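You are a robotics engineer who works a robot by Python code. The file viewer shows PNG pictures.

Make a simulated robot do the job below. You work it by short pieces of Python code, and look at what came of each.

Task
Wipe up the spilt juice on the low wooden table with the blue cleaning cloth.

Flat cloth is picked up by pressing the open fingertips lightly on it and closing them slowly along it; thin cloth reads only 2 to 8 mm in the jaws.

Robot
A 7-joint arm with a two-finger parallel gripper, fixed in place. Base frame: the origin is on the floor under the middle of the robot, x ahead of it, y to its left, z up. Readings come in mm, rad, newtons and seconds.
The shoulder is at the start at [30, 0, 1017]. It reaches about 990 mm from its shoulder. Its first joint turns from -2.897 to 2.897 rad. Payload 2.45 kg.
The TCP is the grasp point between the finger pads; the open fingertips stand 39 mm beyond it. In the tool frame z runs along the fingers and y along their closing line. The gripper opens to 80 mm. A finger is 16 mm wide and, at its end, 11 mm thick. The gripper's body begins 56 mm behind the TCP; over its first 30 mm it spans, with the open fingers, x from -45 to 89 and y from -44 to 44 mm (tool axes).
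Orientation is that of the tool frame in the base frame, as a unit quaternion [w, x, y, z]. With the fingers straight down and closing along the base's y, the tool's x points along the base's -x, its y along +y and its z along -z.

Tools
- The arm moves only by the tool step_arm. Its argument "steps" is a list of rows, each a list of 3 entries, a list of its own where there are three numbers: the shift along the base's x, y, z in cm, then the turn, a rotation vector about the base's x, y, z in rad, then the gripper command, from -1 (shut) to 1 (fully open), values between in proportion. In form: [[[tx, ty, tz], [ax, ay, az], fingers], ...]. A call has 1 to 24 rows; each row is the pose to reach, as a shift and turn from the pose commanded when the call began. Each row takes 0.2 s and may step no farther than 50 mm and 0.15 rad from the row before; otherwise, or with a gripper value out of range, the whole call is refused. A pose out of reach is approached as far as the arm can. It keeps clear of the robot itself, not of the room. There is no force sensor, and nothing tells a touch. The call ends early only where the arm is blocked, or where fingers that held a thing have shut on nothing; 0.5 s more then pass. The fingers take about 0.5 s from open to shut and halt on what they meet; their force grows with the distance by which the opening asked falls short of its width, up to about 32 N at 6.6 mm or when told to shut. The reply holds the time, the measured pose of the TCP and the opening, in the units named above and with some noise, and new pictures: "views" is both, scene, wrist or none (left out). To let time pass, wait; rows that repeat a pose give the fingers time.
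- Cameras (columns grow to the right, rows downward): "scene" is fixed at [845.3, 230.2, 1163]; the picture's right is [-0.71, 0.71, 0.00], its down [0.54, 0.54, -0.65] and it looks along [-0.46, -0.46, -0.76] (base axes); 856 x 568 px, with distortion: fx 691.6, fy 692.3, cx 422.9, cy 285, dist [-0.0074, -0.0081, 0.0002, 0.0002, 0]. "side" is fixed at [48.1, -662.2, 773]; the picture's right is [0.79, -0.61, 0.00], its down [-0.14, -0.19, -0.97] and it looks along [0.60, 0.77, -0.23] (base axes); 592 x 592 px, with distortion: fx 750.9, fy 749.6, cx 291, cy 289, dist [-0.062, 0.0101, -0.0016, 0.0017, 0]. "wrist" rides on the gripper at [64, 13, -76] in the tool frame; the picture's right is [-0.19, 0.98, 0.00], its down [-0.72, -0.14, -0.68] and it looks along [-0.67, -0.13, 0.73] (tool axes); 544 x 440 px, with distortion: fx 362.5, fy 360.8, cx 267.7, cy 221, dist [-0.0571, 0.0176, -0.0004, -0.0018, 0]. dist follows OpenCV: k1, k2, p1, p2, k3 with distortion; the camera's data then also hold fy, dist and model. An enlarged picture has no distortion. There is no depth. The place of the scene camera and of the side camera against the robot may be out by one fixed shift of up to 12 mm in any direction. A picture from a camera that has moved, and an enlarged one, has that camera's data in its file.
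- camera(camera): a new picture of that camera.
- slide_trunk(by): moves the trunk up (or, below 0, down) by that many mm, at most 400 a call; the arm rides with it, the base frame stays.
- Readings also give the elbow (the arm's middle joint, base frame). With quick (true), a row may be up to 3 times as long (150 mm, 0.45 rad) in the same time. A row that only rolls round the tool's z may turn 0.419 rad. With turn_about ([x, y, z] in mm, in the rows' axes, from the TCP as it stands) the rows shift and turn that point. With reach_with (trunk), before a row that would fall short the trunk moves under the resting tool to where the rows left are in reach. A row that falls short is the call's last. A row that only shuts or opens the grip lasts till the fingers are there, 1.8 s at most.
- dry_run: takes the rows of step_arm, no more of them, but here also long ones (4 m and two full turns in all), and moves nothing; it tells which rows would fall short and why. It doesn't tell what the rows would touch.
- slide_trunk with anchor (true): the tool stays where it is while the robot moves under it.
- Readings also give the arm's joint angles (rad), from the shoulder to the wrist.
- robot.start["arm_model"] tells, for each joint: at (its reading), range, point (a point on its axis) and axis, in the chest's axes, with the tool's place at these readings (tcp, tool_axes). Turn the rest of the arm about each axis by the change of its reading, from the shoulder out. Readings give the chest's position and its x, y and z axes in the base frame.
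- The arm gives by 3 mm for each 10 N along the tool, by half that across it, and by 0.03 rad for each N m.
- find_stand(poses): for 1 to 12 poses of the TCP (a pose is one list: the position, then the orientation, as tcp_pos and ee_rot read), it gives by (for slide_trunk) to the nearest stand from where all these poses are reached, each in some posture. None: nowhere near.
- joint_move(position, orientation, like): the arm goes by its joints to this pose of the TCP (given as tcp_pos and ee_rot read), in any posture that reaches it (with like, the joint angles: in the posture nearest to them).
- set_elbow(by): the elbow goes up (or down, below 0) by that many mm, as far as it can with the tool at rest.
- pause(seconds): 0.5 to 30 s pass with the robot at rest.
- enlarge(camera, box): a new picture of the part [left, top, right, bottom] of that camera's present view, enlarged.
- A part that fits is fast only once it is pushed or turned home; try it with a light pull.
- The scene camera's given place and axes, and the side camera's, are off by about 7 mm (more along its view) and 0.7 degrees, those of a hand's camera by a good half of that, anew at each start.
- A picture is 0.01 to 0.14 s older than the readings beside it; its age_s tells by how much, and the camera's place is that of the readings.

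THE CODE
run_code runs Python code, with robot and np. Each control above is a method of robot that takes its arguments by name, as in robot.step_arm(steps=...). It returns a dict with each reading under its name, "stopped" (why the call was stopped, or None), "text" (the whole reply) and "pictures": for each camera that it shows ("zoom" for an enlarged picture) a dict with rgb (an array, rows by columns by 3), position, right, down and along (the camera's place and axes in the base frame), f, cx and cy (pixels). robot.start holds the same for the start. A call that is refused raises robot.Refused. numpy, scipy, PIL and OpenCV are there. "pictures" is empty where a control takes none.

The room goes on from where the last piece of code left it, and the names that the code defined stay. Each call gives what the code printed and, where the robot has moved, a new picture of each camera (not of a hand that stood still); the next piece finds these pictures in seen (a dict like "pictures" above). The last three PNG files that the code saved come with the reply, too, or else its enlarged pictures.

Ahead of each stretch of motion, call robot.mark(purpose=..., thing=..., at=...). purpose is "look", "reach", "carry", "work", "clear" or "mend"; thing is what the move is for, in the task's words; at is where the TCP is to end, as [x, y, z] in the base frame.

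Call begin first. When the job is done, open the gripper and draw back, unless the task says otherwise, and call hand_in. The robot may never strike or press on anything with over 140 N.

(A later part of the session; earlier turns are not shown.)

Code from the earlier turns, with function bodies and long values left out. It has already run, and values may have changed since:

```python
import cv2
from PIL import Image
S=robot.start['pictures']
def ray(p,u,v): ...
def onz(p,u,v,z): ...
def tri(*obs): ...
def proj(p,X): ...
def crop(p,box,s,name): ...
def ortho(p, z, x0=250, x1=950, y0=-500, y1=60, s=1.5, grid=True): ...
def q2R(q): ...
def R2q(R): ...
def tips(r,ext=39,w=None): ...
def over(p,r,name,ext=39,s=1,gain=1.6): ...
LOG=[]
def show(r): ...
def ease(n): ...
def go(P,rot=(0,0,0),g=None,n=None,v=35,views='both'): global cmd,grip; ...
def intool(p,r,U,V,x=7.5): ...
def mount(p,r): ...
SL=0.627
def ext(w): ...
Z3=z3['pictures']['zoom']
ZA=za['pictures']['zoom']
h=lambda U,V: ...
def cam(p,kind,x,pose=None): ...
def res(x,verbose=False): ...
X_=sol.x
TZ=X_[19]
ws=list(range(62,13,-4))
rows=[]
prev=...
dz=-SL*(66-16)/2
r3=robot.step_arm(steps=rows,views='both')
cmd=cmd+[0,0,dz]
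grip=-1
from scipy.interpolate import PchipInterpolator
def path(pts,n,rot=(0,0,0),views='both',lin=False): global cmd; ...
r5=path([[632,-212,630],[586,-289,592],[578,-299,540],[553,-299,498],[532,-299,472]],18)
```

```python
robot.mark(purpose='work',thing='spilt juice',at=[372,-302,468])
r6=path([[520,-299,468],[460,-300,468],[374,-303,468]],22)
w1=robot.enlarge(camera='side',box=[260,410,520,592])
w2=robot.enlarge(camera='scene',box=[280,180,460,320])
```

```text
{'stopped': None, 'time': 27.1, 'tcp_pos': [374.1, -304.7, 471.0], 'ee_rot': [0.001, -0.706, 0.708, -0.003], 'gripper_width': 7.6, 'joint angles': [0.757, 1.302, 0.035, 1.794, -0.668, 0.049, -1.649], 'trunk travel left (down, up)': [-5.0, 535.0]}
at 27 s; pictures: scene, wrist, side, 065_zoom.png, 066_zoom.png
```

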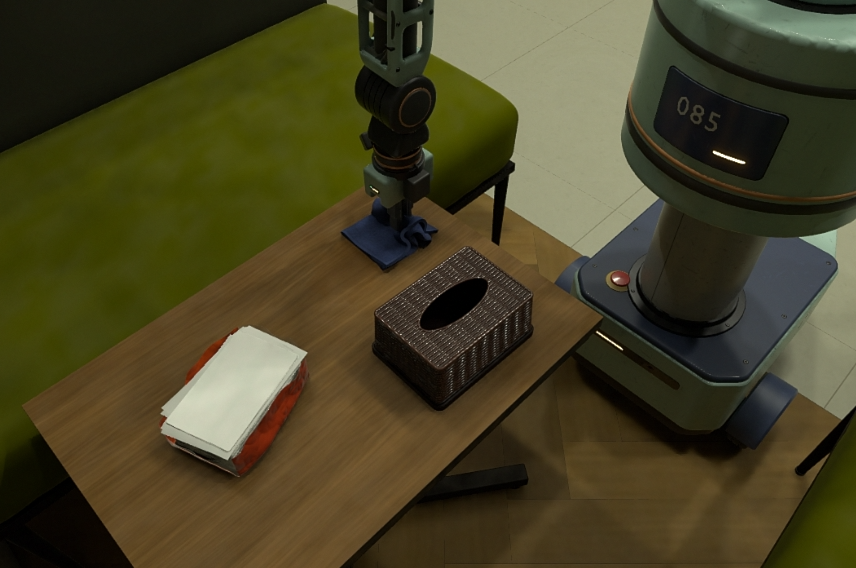

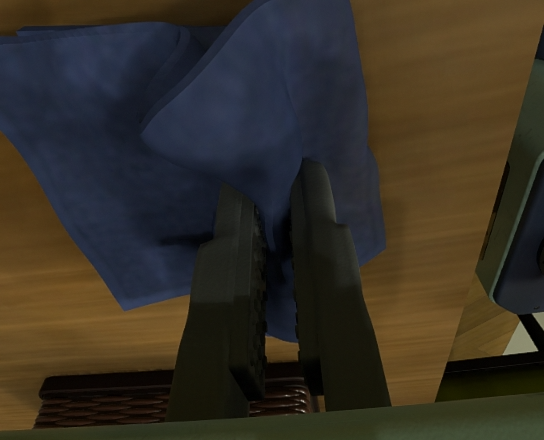

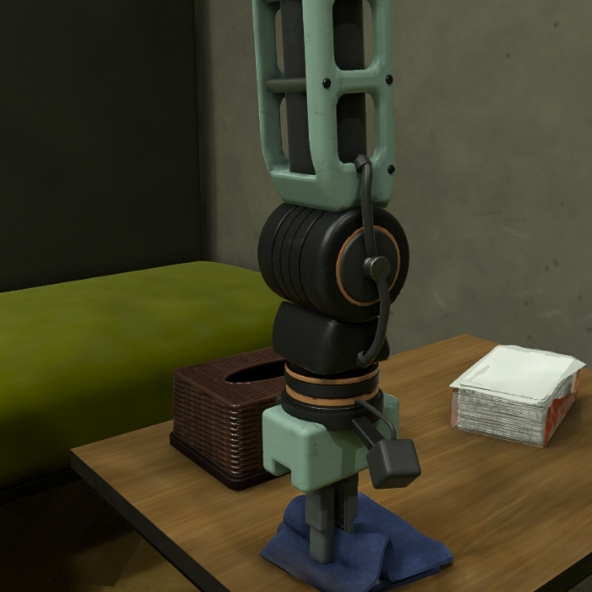

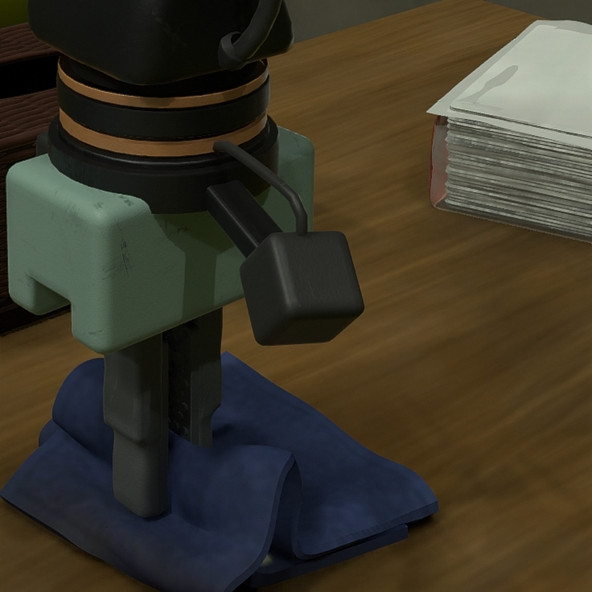

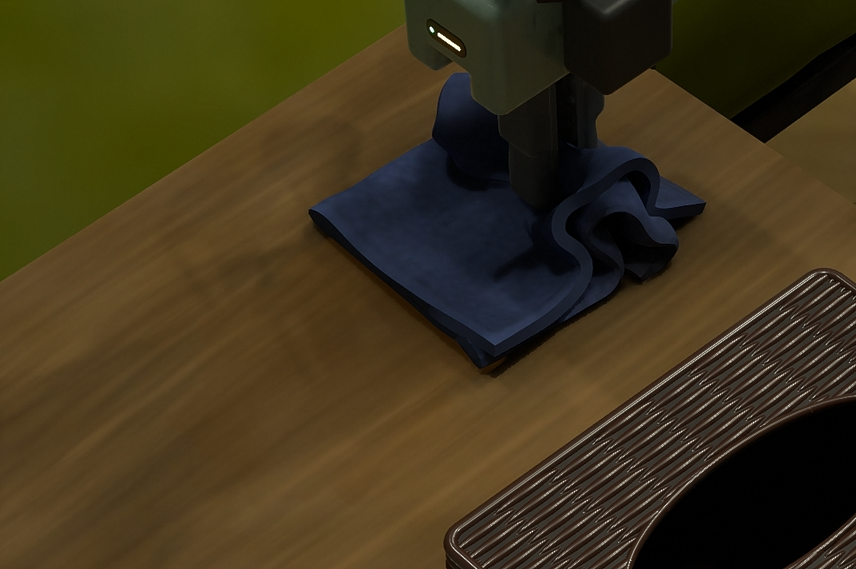

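```python
c1=robot.enlarge(camera='scene',box=[290,210,430,320])['pictures']['zoom']
c2=robot.enlarge(camera='side',box=[350,460,500,580])['pictures']['zoom']
def br(a,g=1.7): return np.clip(a.astype(float)*g,0,255).astype('u1')
Image.fromarray(np.vstack([br(Z3['rgb']),br(c1['rgb'])])).save('a.png')
Image.fromarray(np.hstack([br(ZA['rgb']),br(c2['rgb'])])).save('b.png')
```

```text
at 27 s; pictures: a.png, b.png
```

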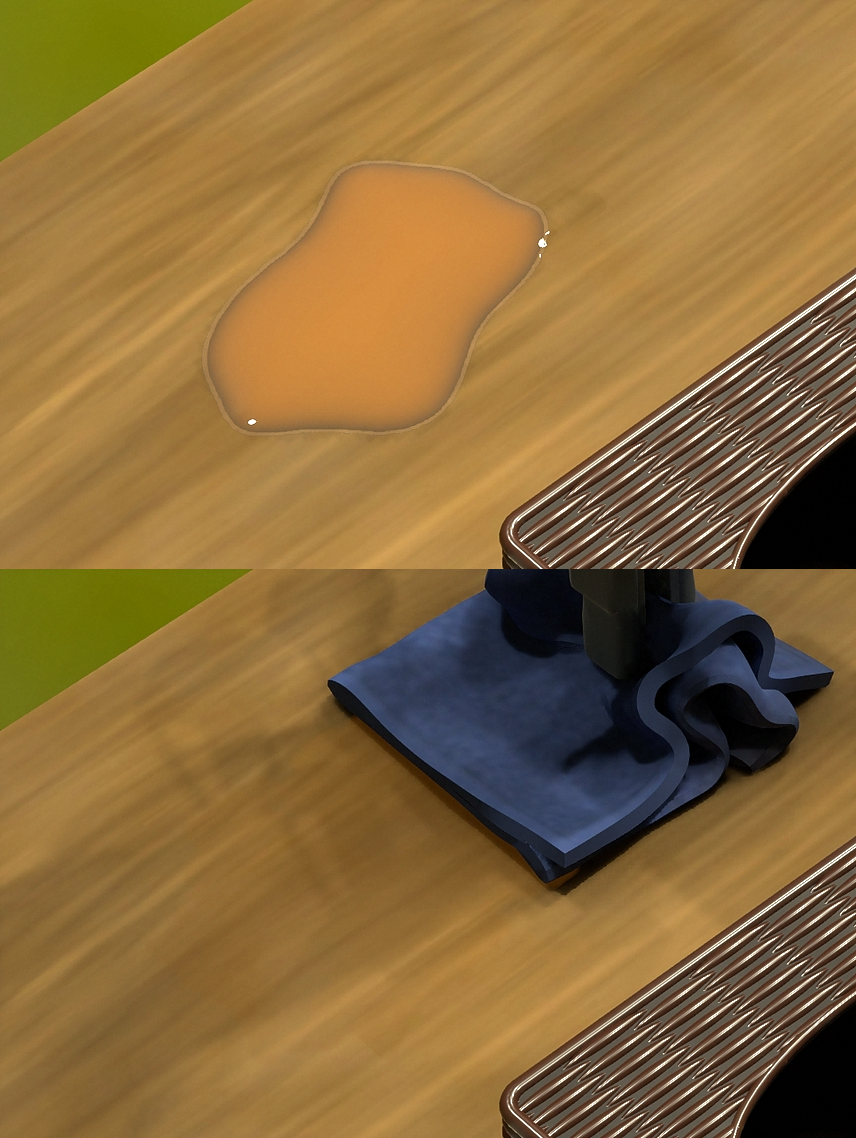

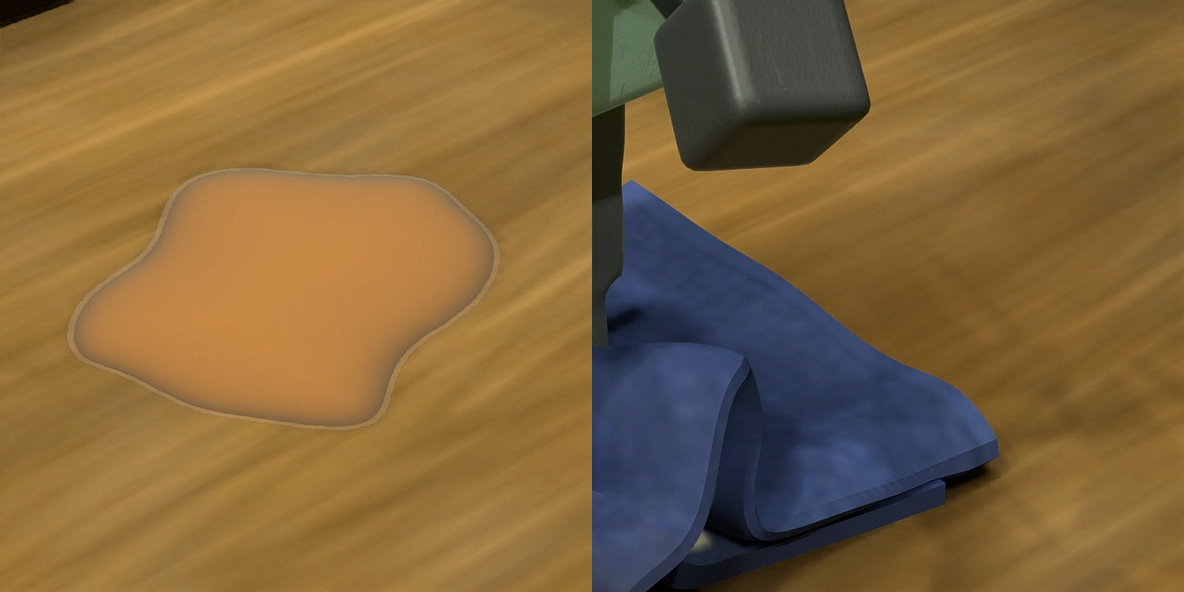

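```python
def chroma(a,sig=4,lo=1.25,hi=1.65):
    f=cv2.GaussianBlur(a.astype('f4'),(0,0),sig); q=f[...,0]/(f[...,1]+1e-3)
    return cv2.applyColorMap(np.clip((q-lo)/(hi-lo)*255,0,255).astype('u1'),cv2.COLORMAP_JET)[...,::-1]
Image.fromarray(np.vstack([chroma(Z3['rgb']),chroma(c1['rgb'])])).save('a.png')
Image.fromarray(np.hstack([chroma(ZA['rgb']),chroma(c2['rgb'])])).save('b.png')
```

```text
at 27 s; pictures: a.png, b.png
```

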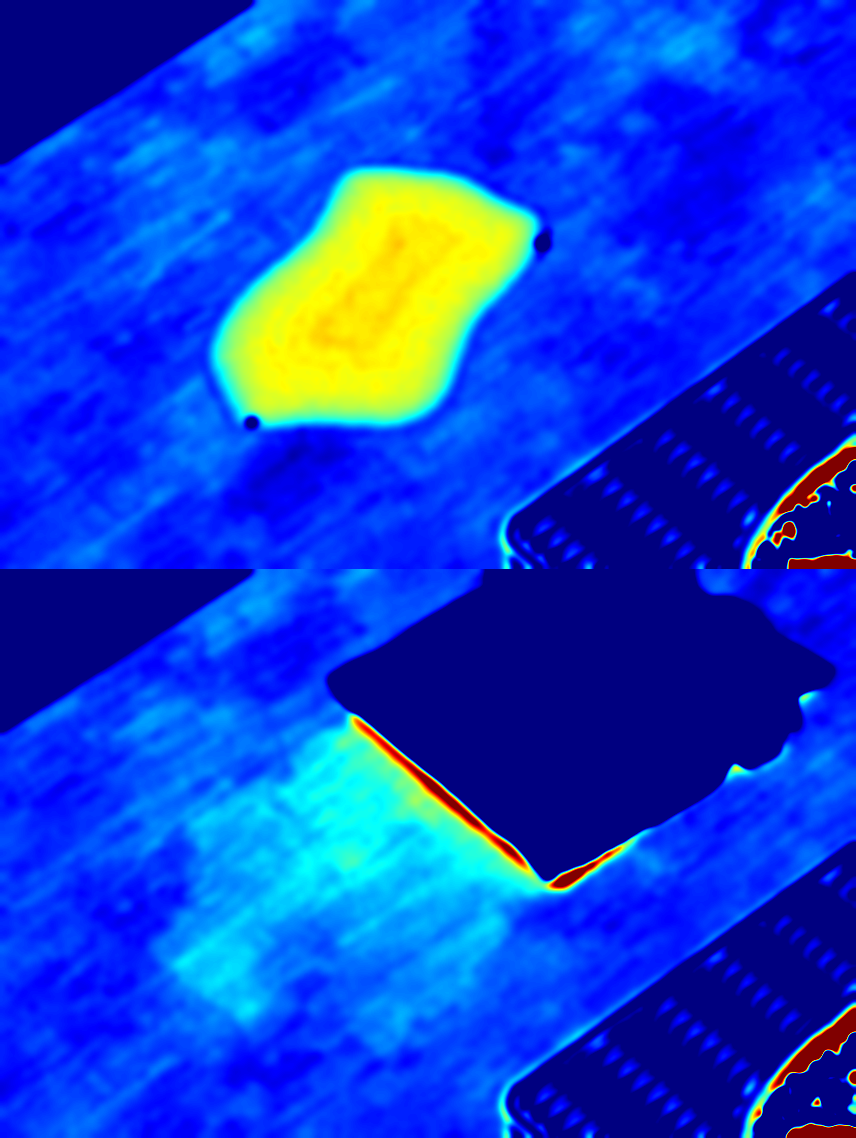

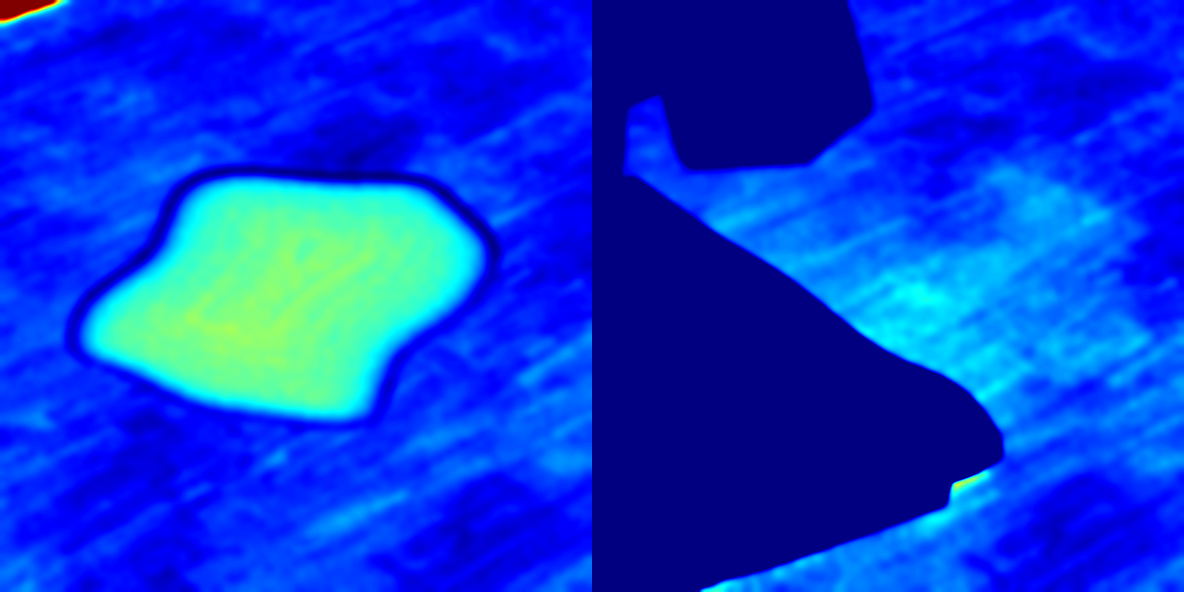

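```python
robot.mark(purpose='work',thing='spilt juice',at=[556,-306,468])
r7=path([[400,-309,468],[470,-310,468],[556,-305,468]],24)
def avg(camera,n=6):
    ps=[robot.camera(camera=camera)['pictures'][camera] for _ in range(n)]
    p=dict(ps[0]);p['rgb']=np.mean([q['rgb'].astype('f4') for q in ps],0);return p
def ratio(p,kind,sig=4):
    p=cam(p,kind,X_);p['rgb']=p['rgb'].astype('f4')
    o=ortho(p,TZ,280,680,-430,-170,2,grid=False);f=cv2.GaussianBlur(o,(0,0),sig);return f[...,0]/(f[...,1]+1e-3)
def grid(im):
    im=np.ascontiguousarray(im)
    for gx in range(300,680,50): cv2.line(im,((gx-280)*2,0),((gx-280)*2,520),(0,0,0),1);cv2.putText(im,str(gx),((gx-280)*2+2,12),0,0.4,(255,255,255))
    for gy in range(-400,-170,50): cv2.line(im,(0,(-170-gy)*2),(800,(-170-gy)*2),(0,0,0),1);cv2.putText(im,str(gy),(2,(-170-gy)*2-2),0,0.4,(255,255,255))
    return im
jet=lambda q,lo,hi: grid(cv2.applyColorMap(np.clip((q-lo)/(hi-lo)*255,0,255).astype('u1'),cv2.COLORMAP_JET)[...,::-1])
REF={k:ratio(S[k],k) for k in ('scene','side')};HIST=[]
def film(name='film.png'):
    cur={k:ratio(avg(k),k) for k in ('scene','side')};HIST.append(cur)
    Image.fromarray(np.vstack([np.hstack([jet(cur[k],1.25,1.5),jet(cur[k]-REF[k],-0.04,0.12)]) for k in cur])).save(name)
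film()
c1=robot.enlarge(camera='scene',box=[280,180,460,320])['pictures']['zoom'];Image.fromarray(br(c1['rgb'])).save('a.png')
c2=robot.enlarge(camera='side',box=[260,410,592,592])['pictures']['zoom'];Image.fromarray(br(c2['rgb'])).save('b.png')
```

```text
{'stopped': None, 'time': 32.2, 'tcp_pos': [552.4, -306.4, 470.1], 'ee_rot': [-0.002, -0.706, 0.708, 0.0], 'gripper_width': 7.6, 'joint angles': [0.705, 1.457, 0.279, 1.257, -0.6, 0.511, -1.702], 'trunk travel left (down, up)': [-5.0, 535.0]}
at 32 s; pictures: scene, wrist, side, film.png, a.png, b.png
```

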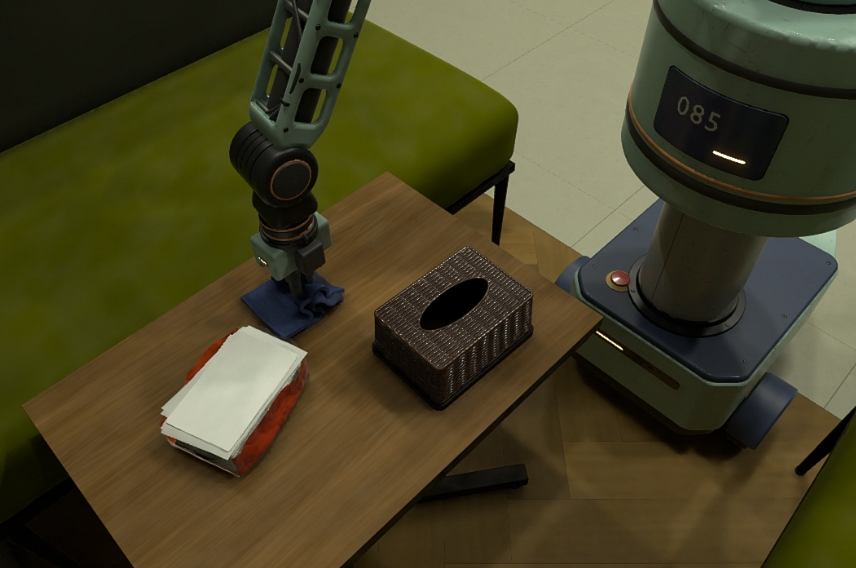

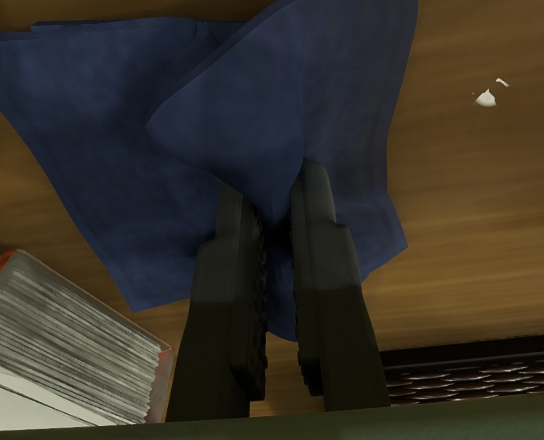

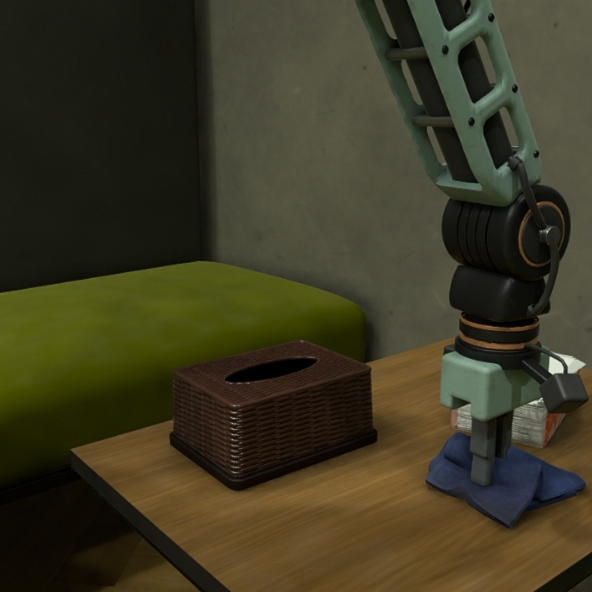

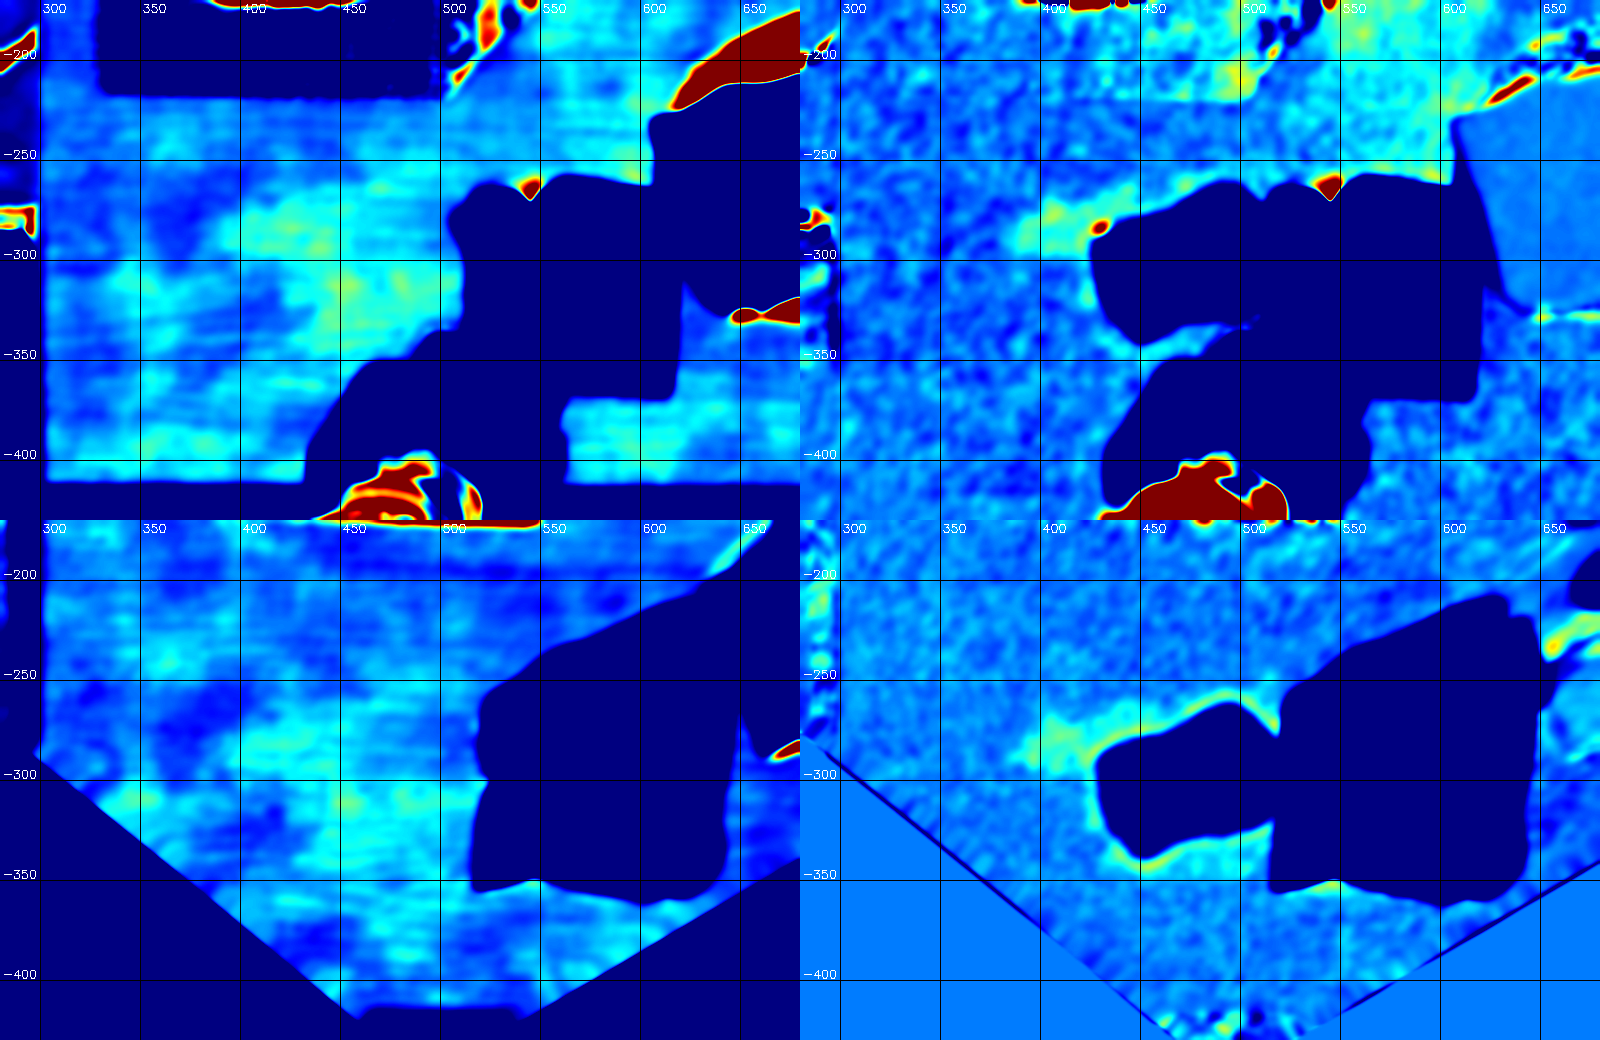

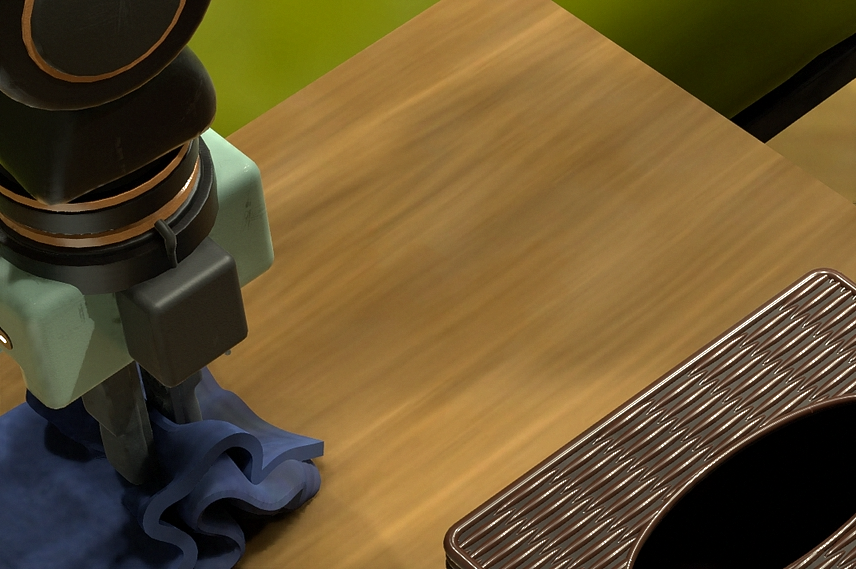

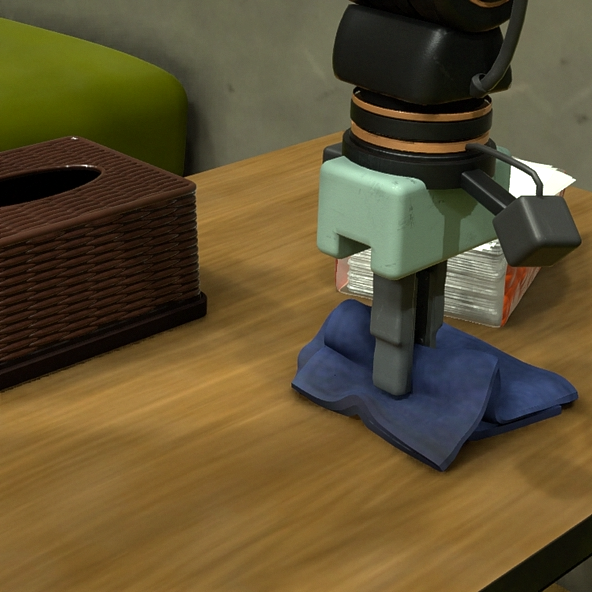

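```python
robot.mark(purpose='work',thing='spilt juice',at=[368,-295,467])
r8=path([[525,-285,467.5],[470,-278,467],[395,-279,467],[368,-295,467]],24,views='wrist')
film('film1.png')
robot.mark(purpose='work',thing='spilt juice',at=[570,-322,467])
r9=path([[395,-321,467],[470,-328,467],[570,-322,467]],24)
film('film2.png')
c2=robot.enlarge(camera='side',box=[260,410,592,592])['pictures']['zoom'];Image.fromarray(br(c2['rgb'])).save('b.png')
```

```text
{'stopped': None, 'time': 37.5, 'tcp_pos': [369.8, -295.3, 469.6], 'ee_rot': [0.003, -0.706, 0.708, -0.002], 'gripper_width': 7.6, 'joint angles': [0.737, 1.3, 0.021, 1.82, -0.71, 0.021, -1.592], 'trunk travel left (down, up)': [-5.0, 535.0]}
{'stopped': None, 'time': 42.7, 'tcp_pos': [566.3, -324.0, 469.7], 'ee_rot': [-0.002, -0.706, 0.709, 0.0], 'gripper_width': 7.6, 'joint angles': [0.735, 1.497, 0.333, 1.161, -0.641, 0.585, -1.721], 'trunk travel left (down, up)': [-5.0, 535.0]}
at 43 s; pictures: scene, wrist, side, film1.png, film2.png, b.png
```

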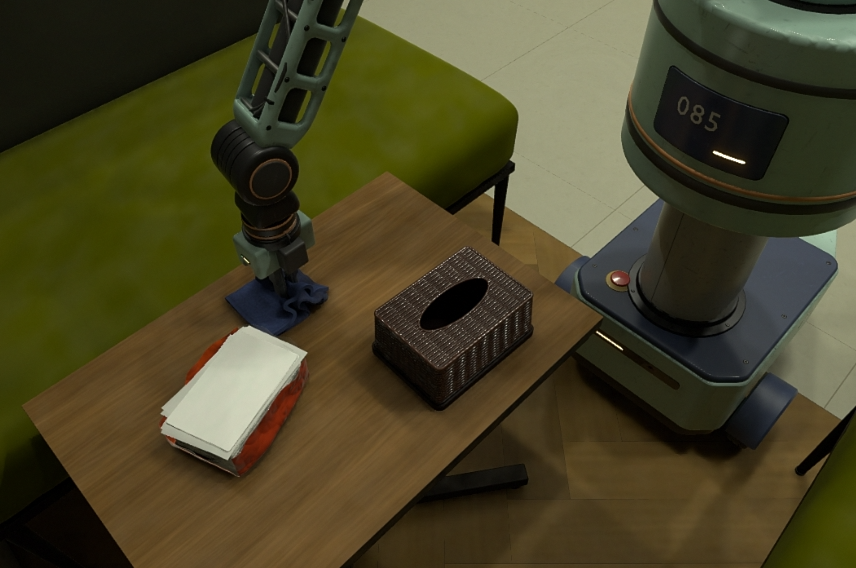

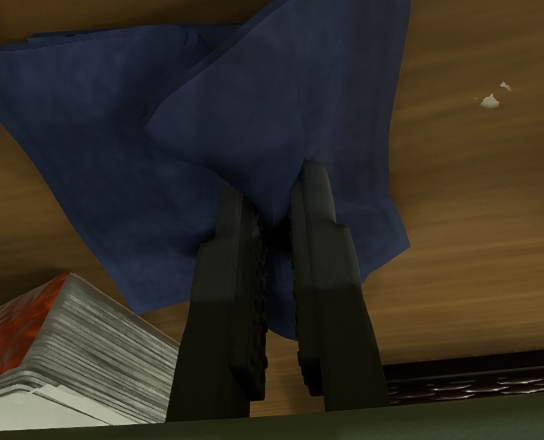

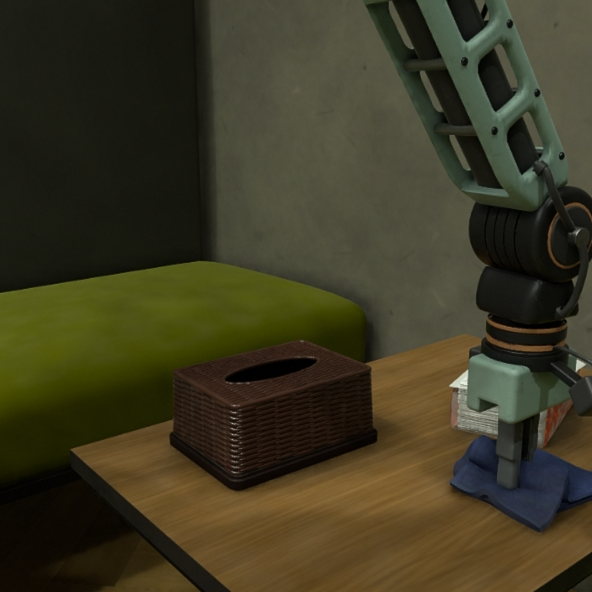

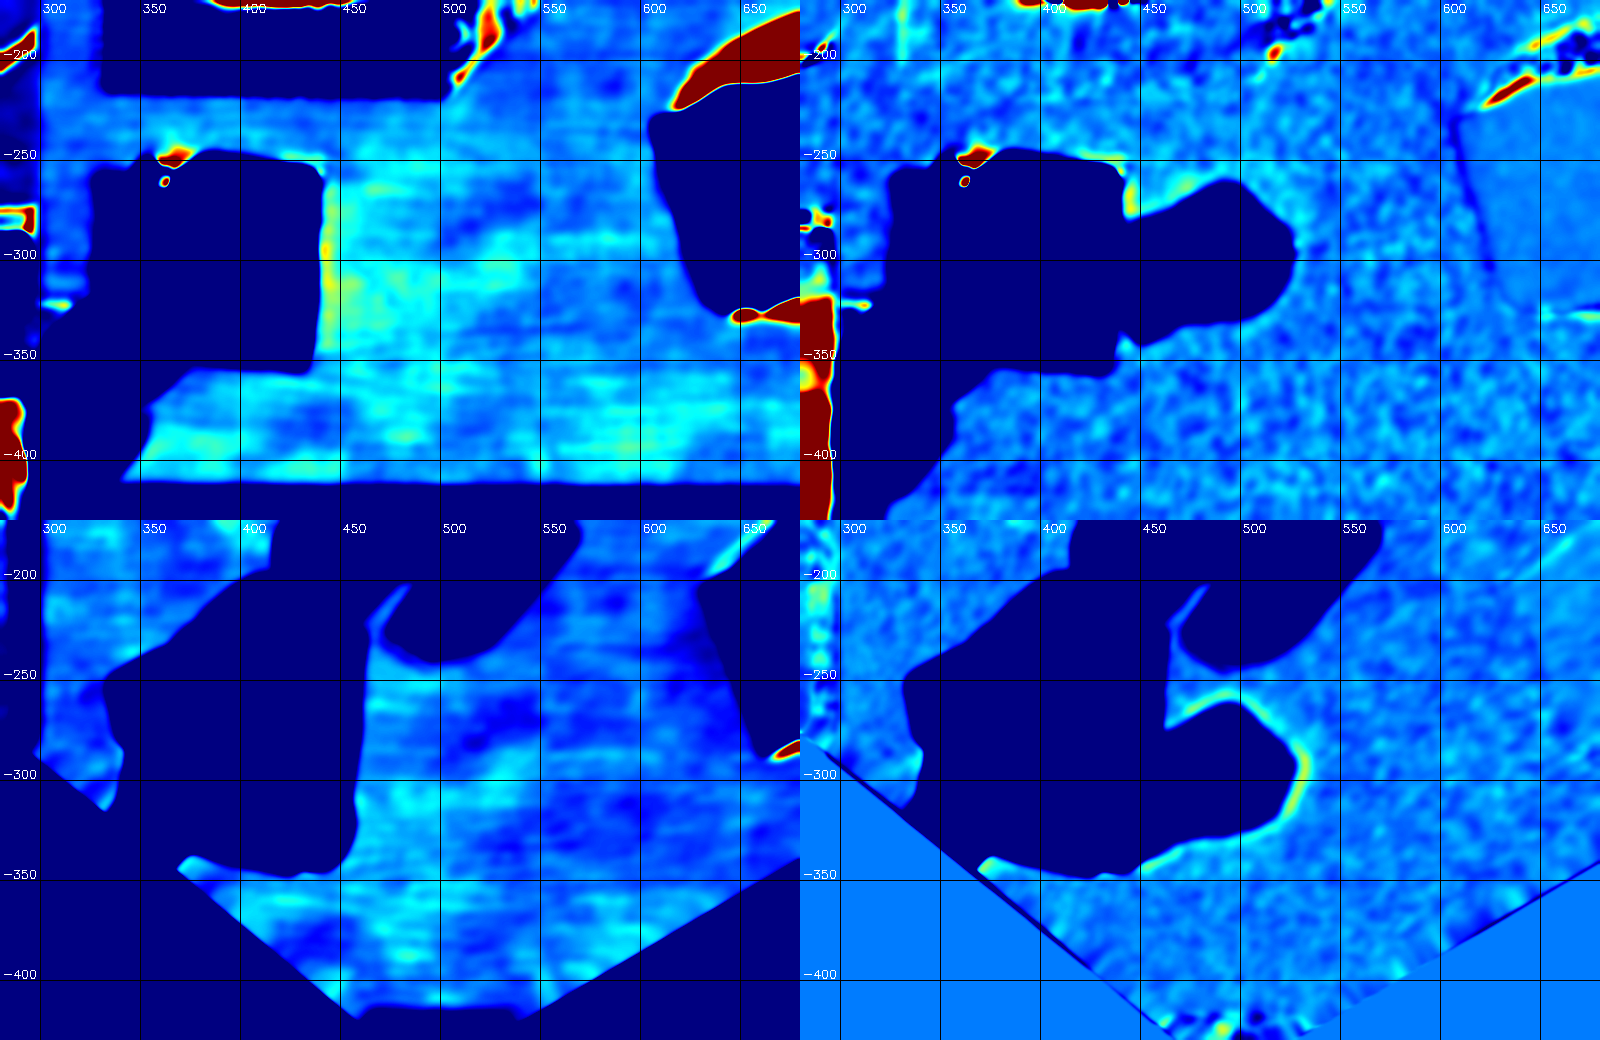

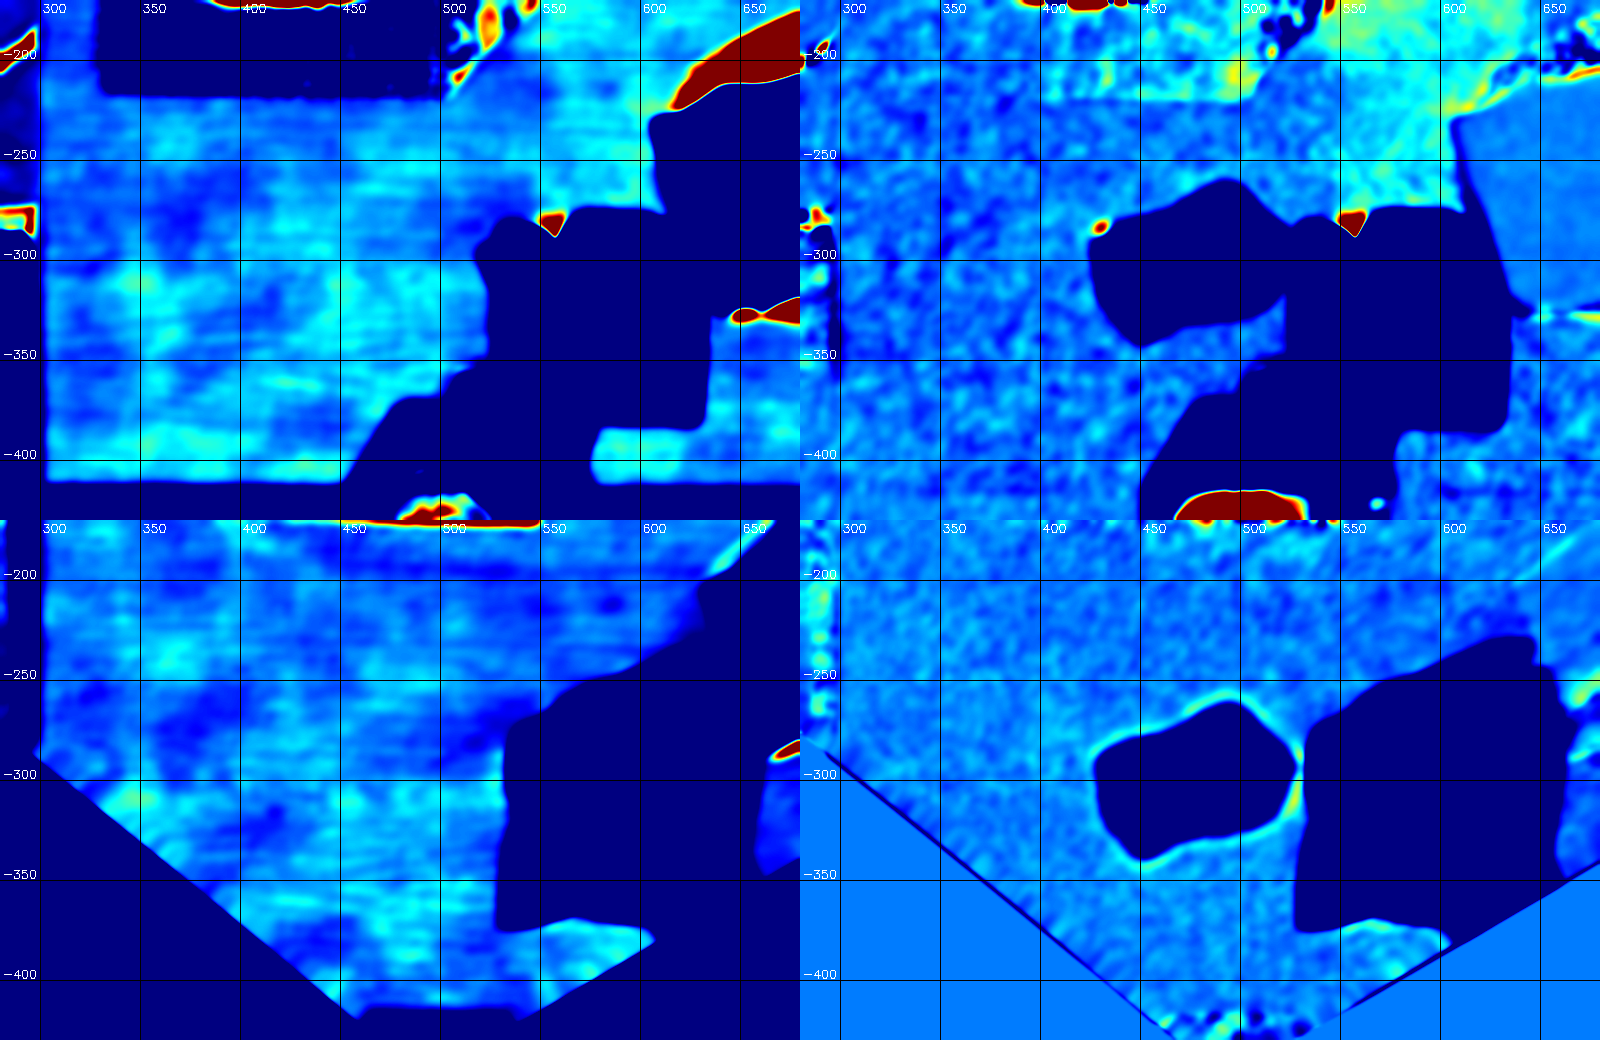

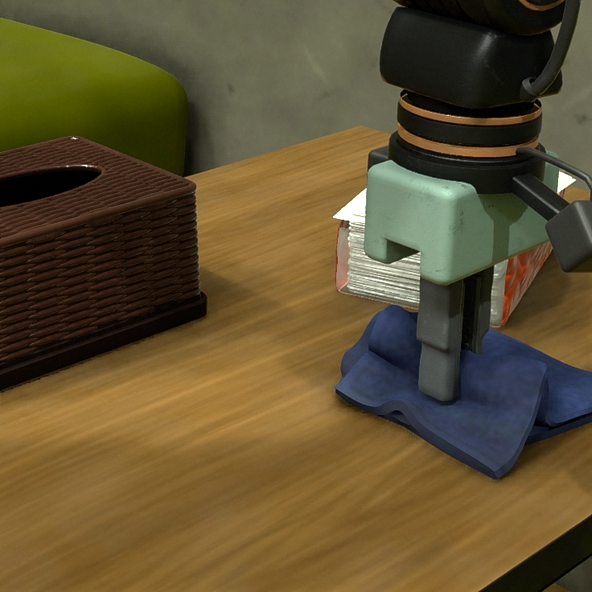

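```python
def wcam(r): return cam(r['pictures']['wrist'],'wrist',X_,(np.array(r['tcp_pos']),q2R(r['ee_rot']),0))
for r,uv in ((r5,(491,102)),(r7,(486,98)),(r9,(490,102))):
    im=r['pictures']['wrist']['rgb'];print(onz(wcam(r),*uv,TZ).round(),im[uv[1]-1:uv[1]+2,uv[0]-2:uv[0]+3].mean((0,1)).round(),im[uv[1]+15:uv[1]+20,uv[0]-2:uv[0]+3].mean((0,1)).round())
def reg(a,x0,x1,y0,y1): return a[(-170-y1)*2:(-170-y0)*2,(x0-280)*2:(x1-280)*2].mean()
for b in ((395,420,-295,-272),(440,490,-325,-285),(470,500,-350,-340),(430,460,-270,-258),(330,380,-300,-240)):
    print(b,[[round(float(reg(H[k],*b)),3) for H in (REF,HIST[0],HIST[2])] for k in ('scene','side')])
Image.fromarray(np.hstack([jet(HIST[0][k]-HIST[2][k],-0.02,0.06) for k in ('scene','side')])).save('a.png')
e=robot.enlarge(camera='wrist',box=[400,20,544,180])['pictures']['zoom'];Image.fromarray(br(e['rgb'],2)).save('b.png')
```

```text
[ 464. -309.  443.] [229. 226. 218.] [134.  90.  42.]
[ 489. -319.  443.] [185. 181. 160.] [78. 57. 27.]
[ 502. -335.  443.] [145. 134. 108.] [88. 65. 32.]
(395, 420, -295, -272) [[1.319, 1.347, 1.323], [1.314, 1.341, 1.32]]
(440, 490, -325, -285) [[1.501, 1.351, 1.33], [1.431, 1.34, 1.323]]
(470, 500, -350, -340) [[1.332, 1.259, 1.329], [1.316, 1.331, 1.32]]
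(430, 460, -270, -258) [[1.318, 1.329, 1.319], [1.313, 1.328, 1.314]]
(330, 380, -300, -240) [[1.311, 1.307, 1.307], [1.307, 1.308, 1.309]]
at 43 s; pictures: a.png, b.png
```

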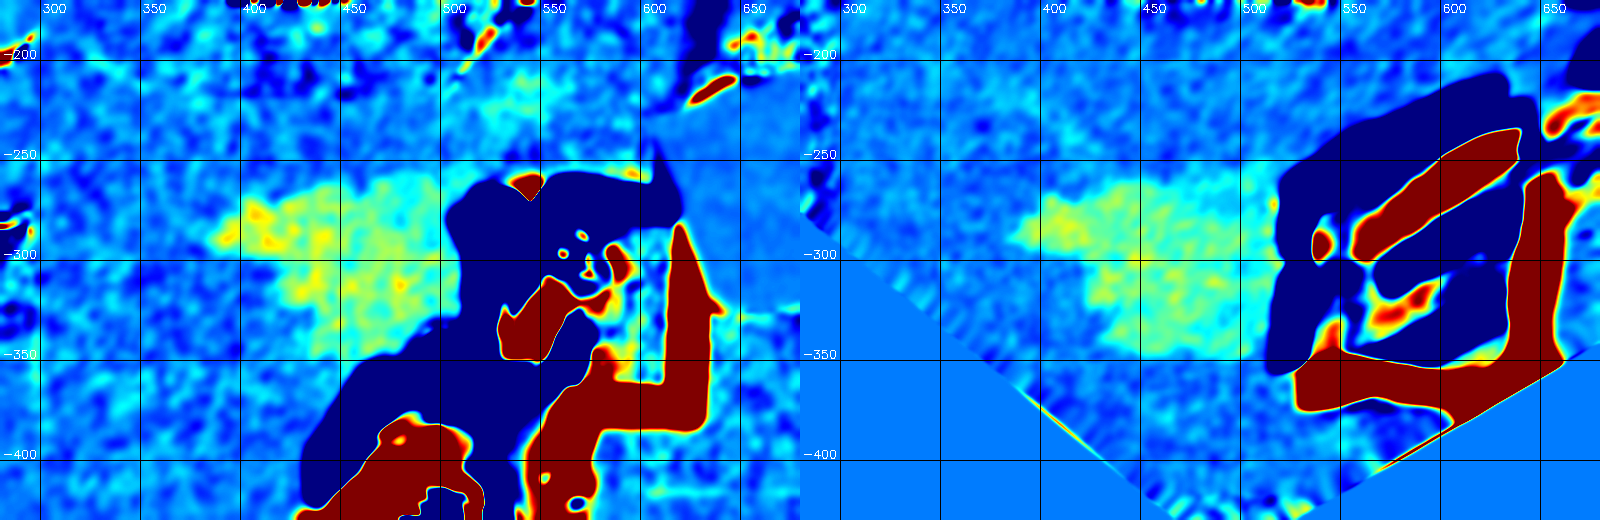

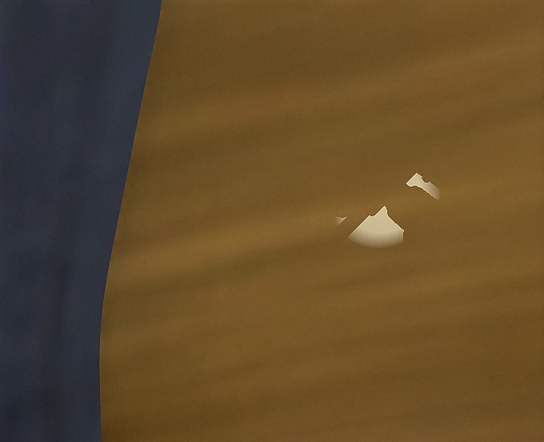

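```python
robot.mark(purpose='work',thing='spilt juice',at=[372,-298,467])
r10=path([[535,-296,467],[470,-288,467],[398,-287,467],[372,-298,467]],24,views='none')
robot.mark(purpose='work',thing='spilt juice',at=[566,-315,467])
r11=path([[398,-314,467],[470,-318,467],[566,-315,467]],24)
film('film2.png')
for b in ((395,420,-295,-272),(440,490,-325,-285),(470,500,-350,-340),(430,460,-270,-258),(330,380,-300,-240)):
    print(b,[[round(float(reg(H[k],*b)),3) for H in (REF,HIST[0],HIST[2],HIST[3])] for k in ('scene','side')])
e=robot.enlarge(camera='wrist',box=[400,20,544,180])['pictures']['zoom'];Image.fromarray(br(e['rgb'],2)).save('b.png')
```

```text
{'stopped': None, 'time': 48.1, 'tcp_pos': [371.6, -299.0, 471.3], 'ee_rot': [0.003, -0.706, 0.708, -0.003], 'gripper_width': 7.6, 'joint angles': [0.749, 1.302, 0.031, 1.81, -0.757, 0.037, -1.553], 'trunk travel left (down, up)': [-5.0, 535.0]}
{'stopped': None, 'time': 53.4, 'tcp_pos': [562.3, -316.1, 471.3], 'ee_rot': [-0.001, -0.706, 0.708, 0.0], 'gripper_width': 7.6, 'joint angles': [0.74, 1.491, 0.342, 1.19, -0.672, 0.572, -1.688], 'trunk travel left (down, up)': [-5.0, 535.0]}
(395, 420, -295, -272) [[1.319, 1.347, 1.323, 1.317], [1.314, 1.341, 1.32, 1.315]]
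(440, 490, -325, -285) [[1.501, 1.351, 1.33, 1.324], [1.431, 1.34, 1.323, 1.318]]
(470, 500, -350, -340) [[1.332, 1.259, 1.329, 1.325], [1.316, 1.331, 1.32, 1.318]]
(430, 460, -270, -258) [[1.318, 1.329, 1.319, 1.317], [1.313, 1.328, 1.314, 1.312]]
(330, 380, -300, -240) [[1.311, 1.307, 1.307, 1.307], [1.307, 1.308, 1.309, 1.309]]
at 53 s; pictures: scene, wrist, side, film2.png, b.png
```

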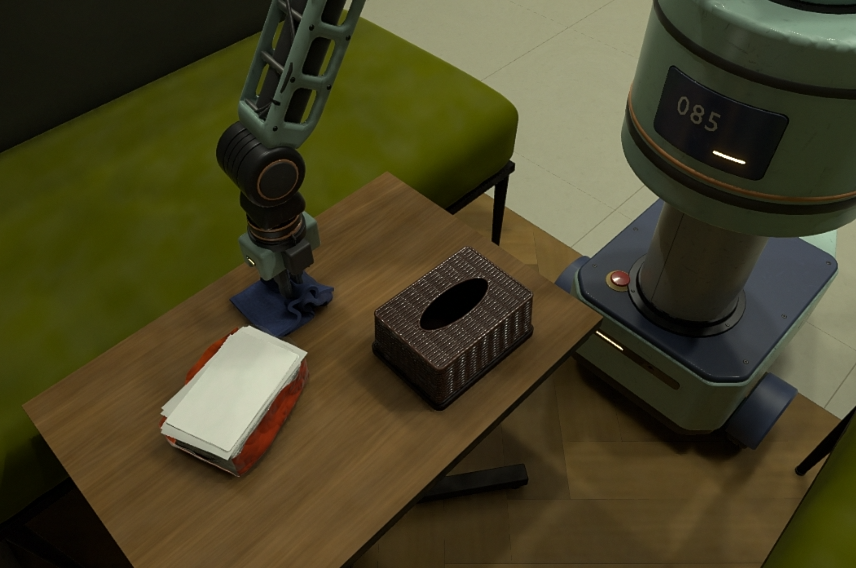

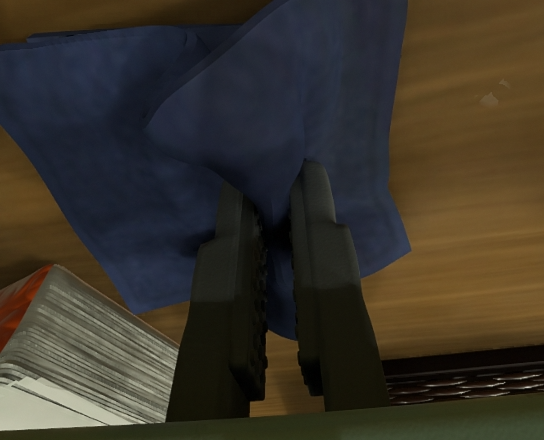

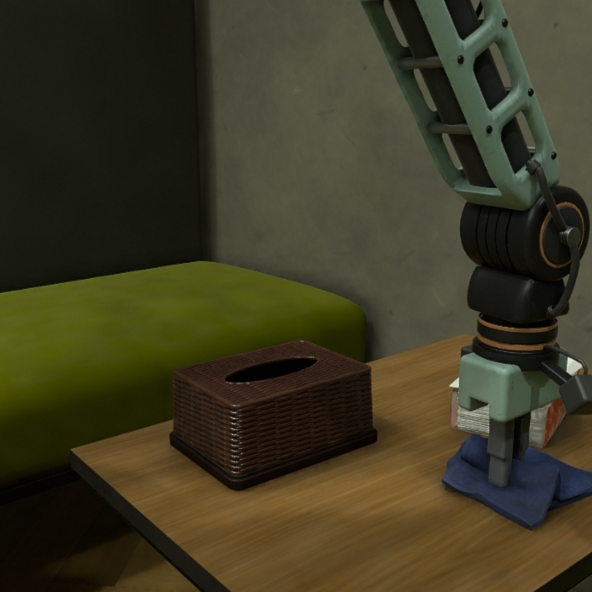

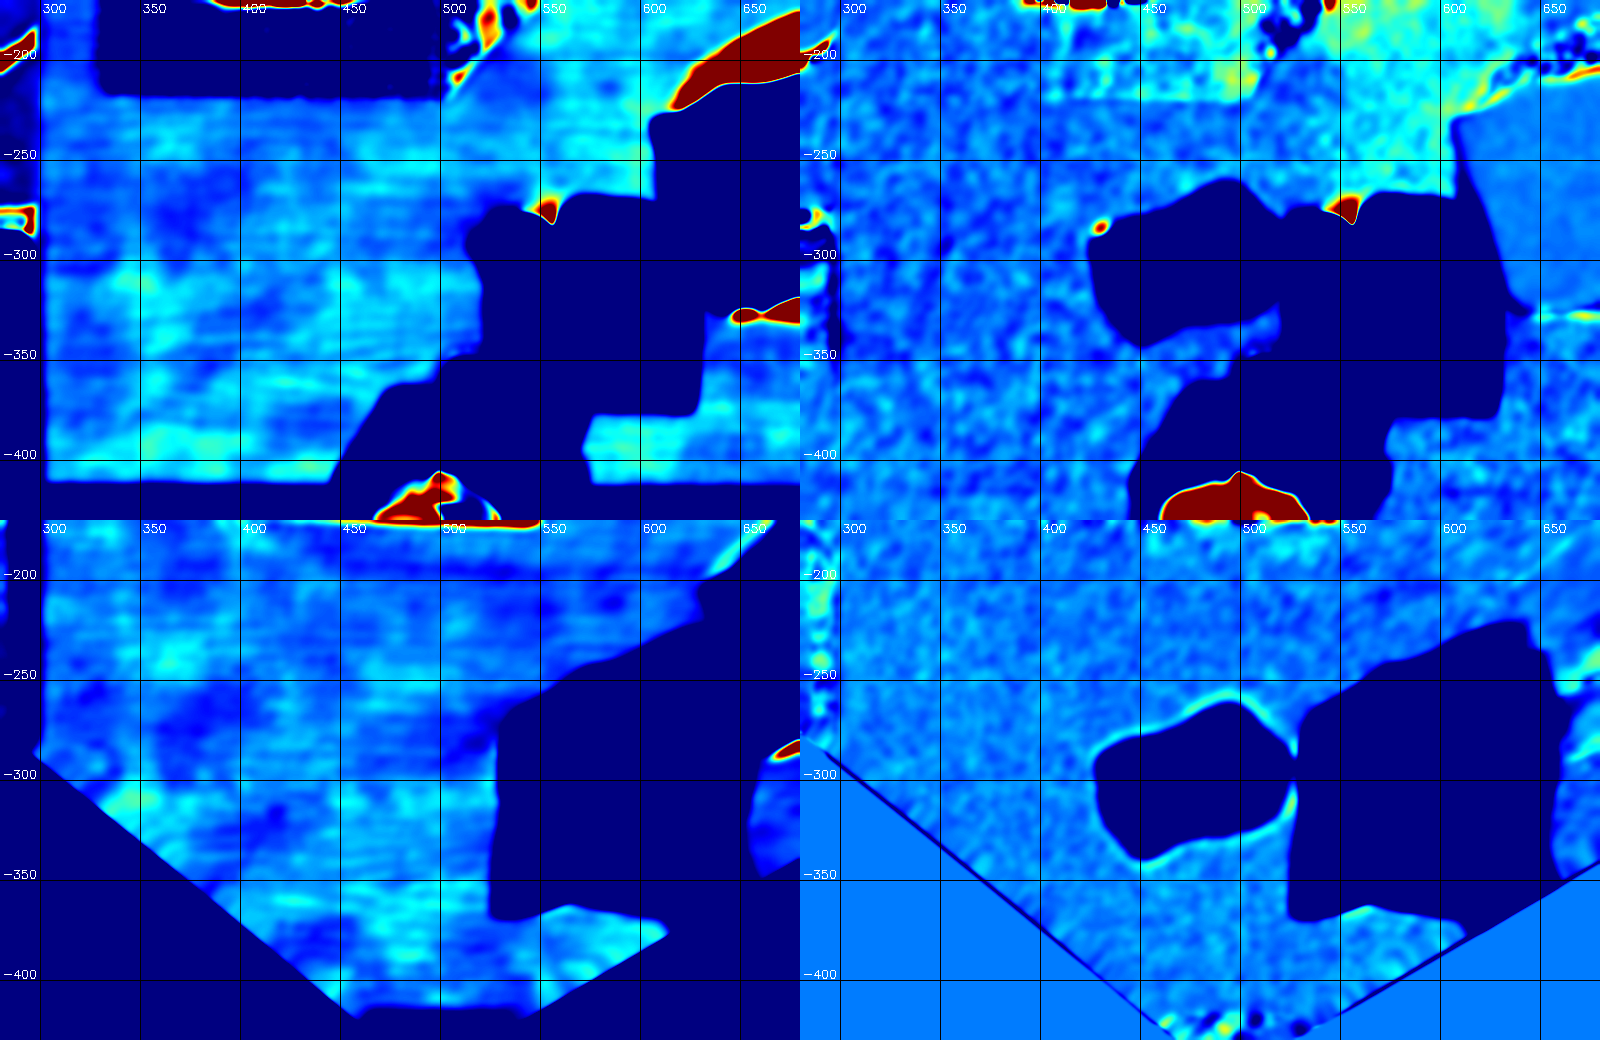

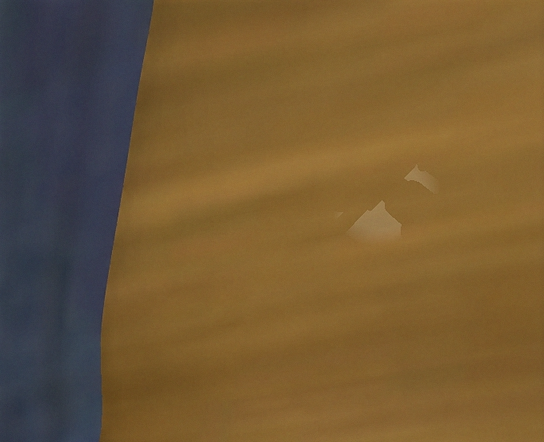

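```python
robot.mark(purpose='carry',thing='blue cleaning cloth',at=[625,-225,635])
r12=path([[568,-313,545],[580,-292,612],[625,-225,635]],11)
film('film2.png')
c1=robot.enlarge(camera='scene',box=[260,180,460,340])['pictures']['zoom'];Image.fromarray(br(c1['rgb'])).save('a.png')
c2=robot.enlarge(camera='side',box=[260,410,592,592])['pictures']['zoom'];Image.fromarray(br(c2['rgb'])).save('b.png')
```

```text
{'stopped': None, 'time': 56.2, 'tcp_pos': [623.3, -226.9, 634.9], 'ee_rot': [0.0, -0.706, 0.708, -0.001], 'gripper_width': 7.6, 'joint angles': [0.614, 1.166, 0.403, 1.391, -0.592, 0.703, -1.543], 'trunk travel left (down, up)': [-5.0, 535.0]}
at 57 s; pictures: scene, wrist, side, film2.png, a.png, b.png
```

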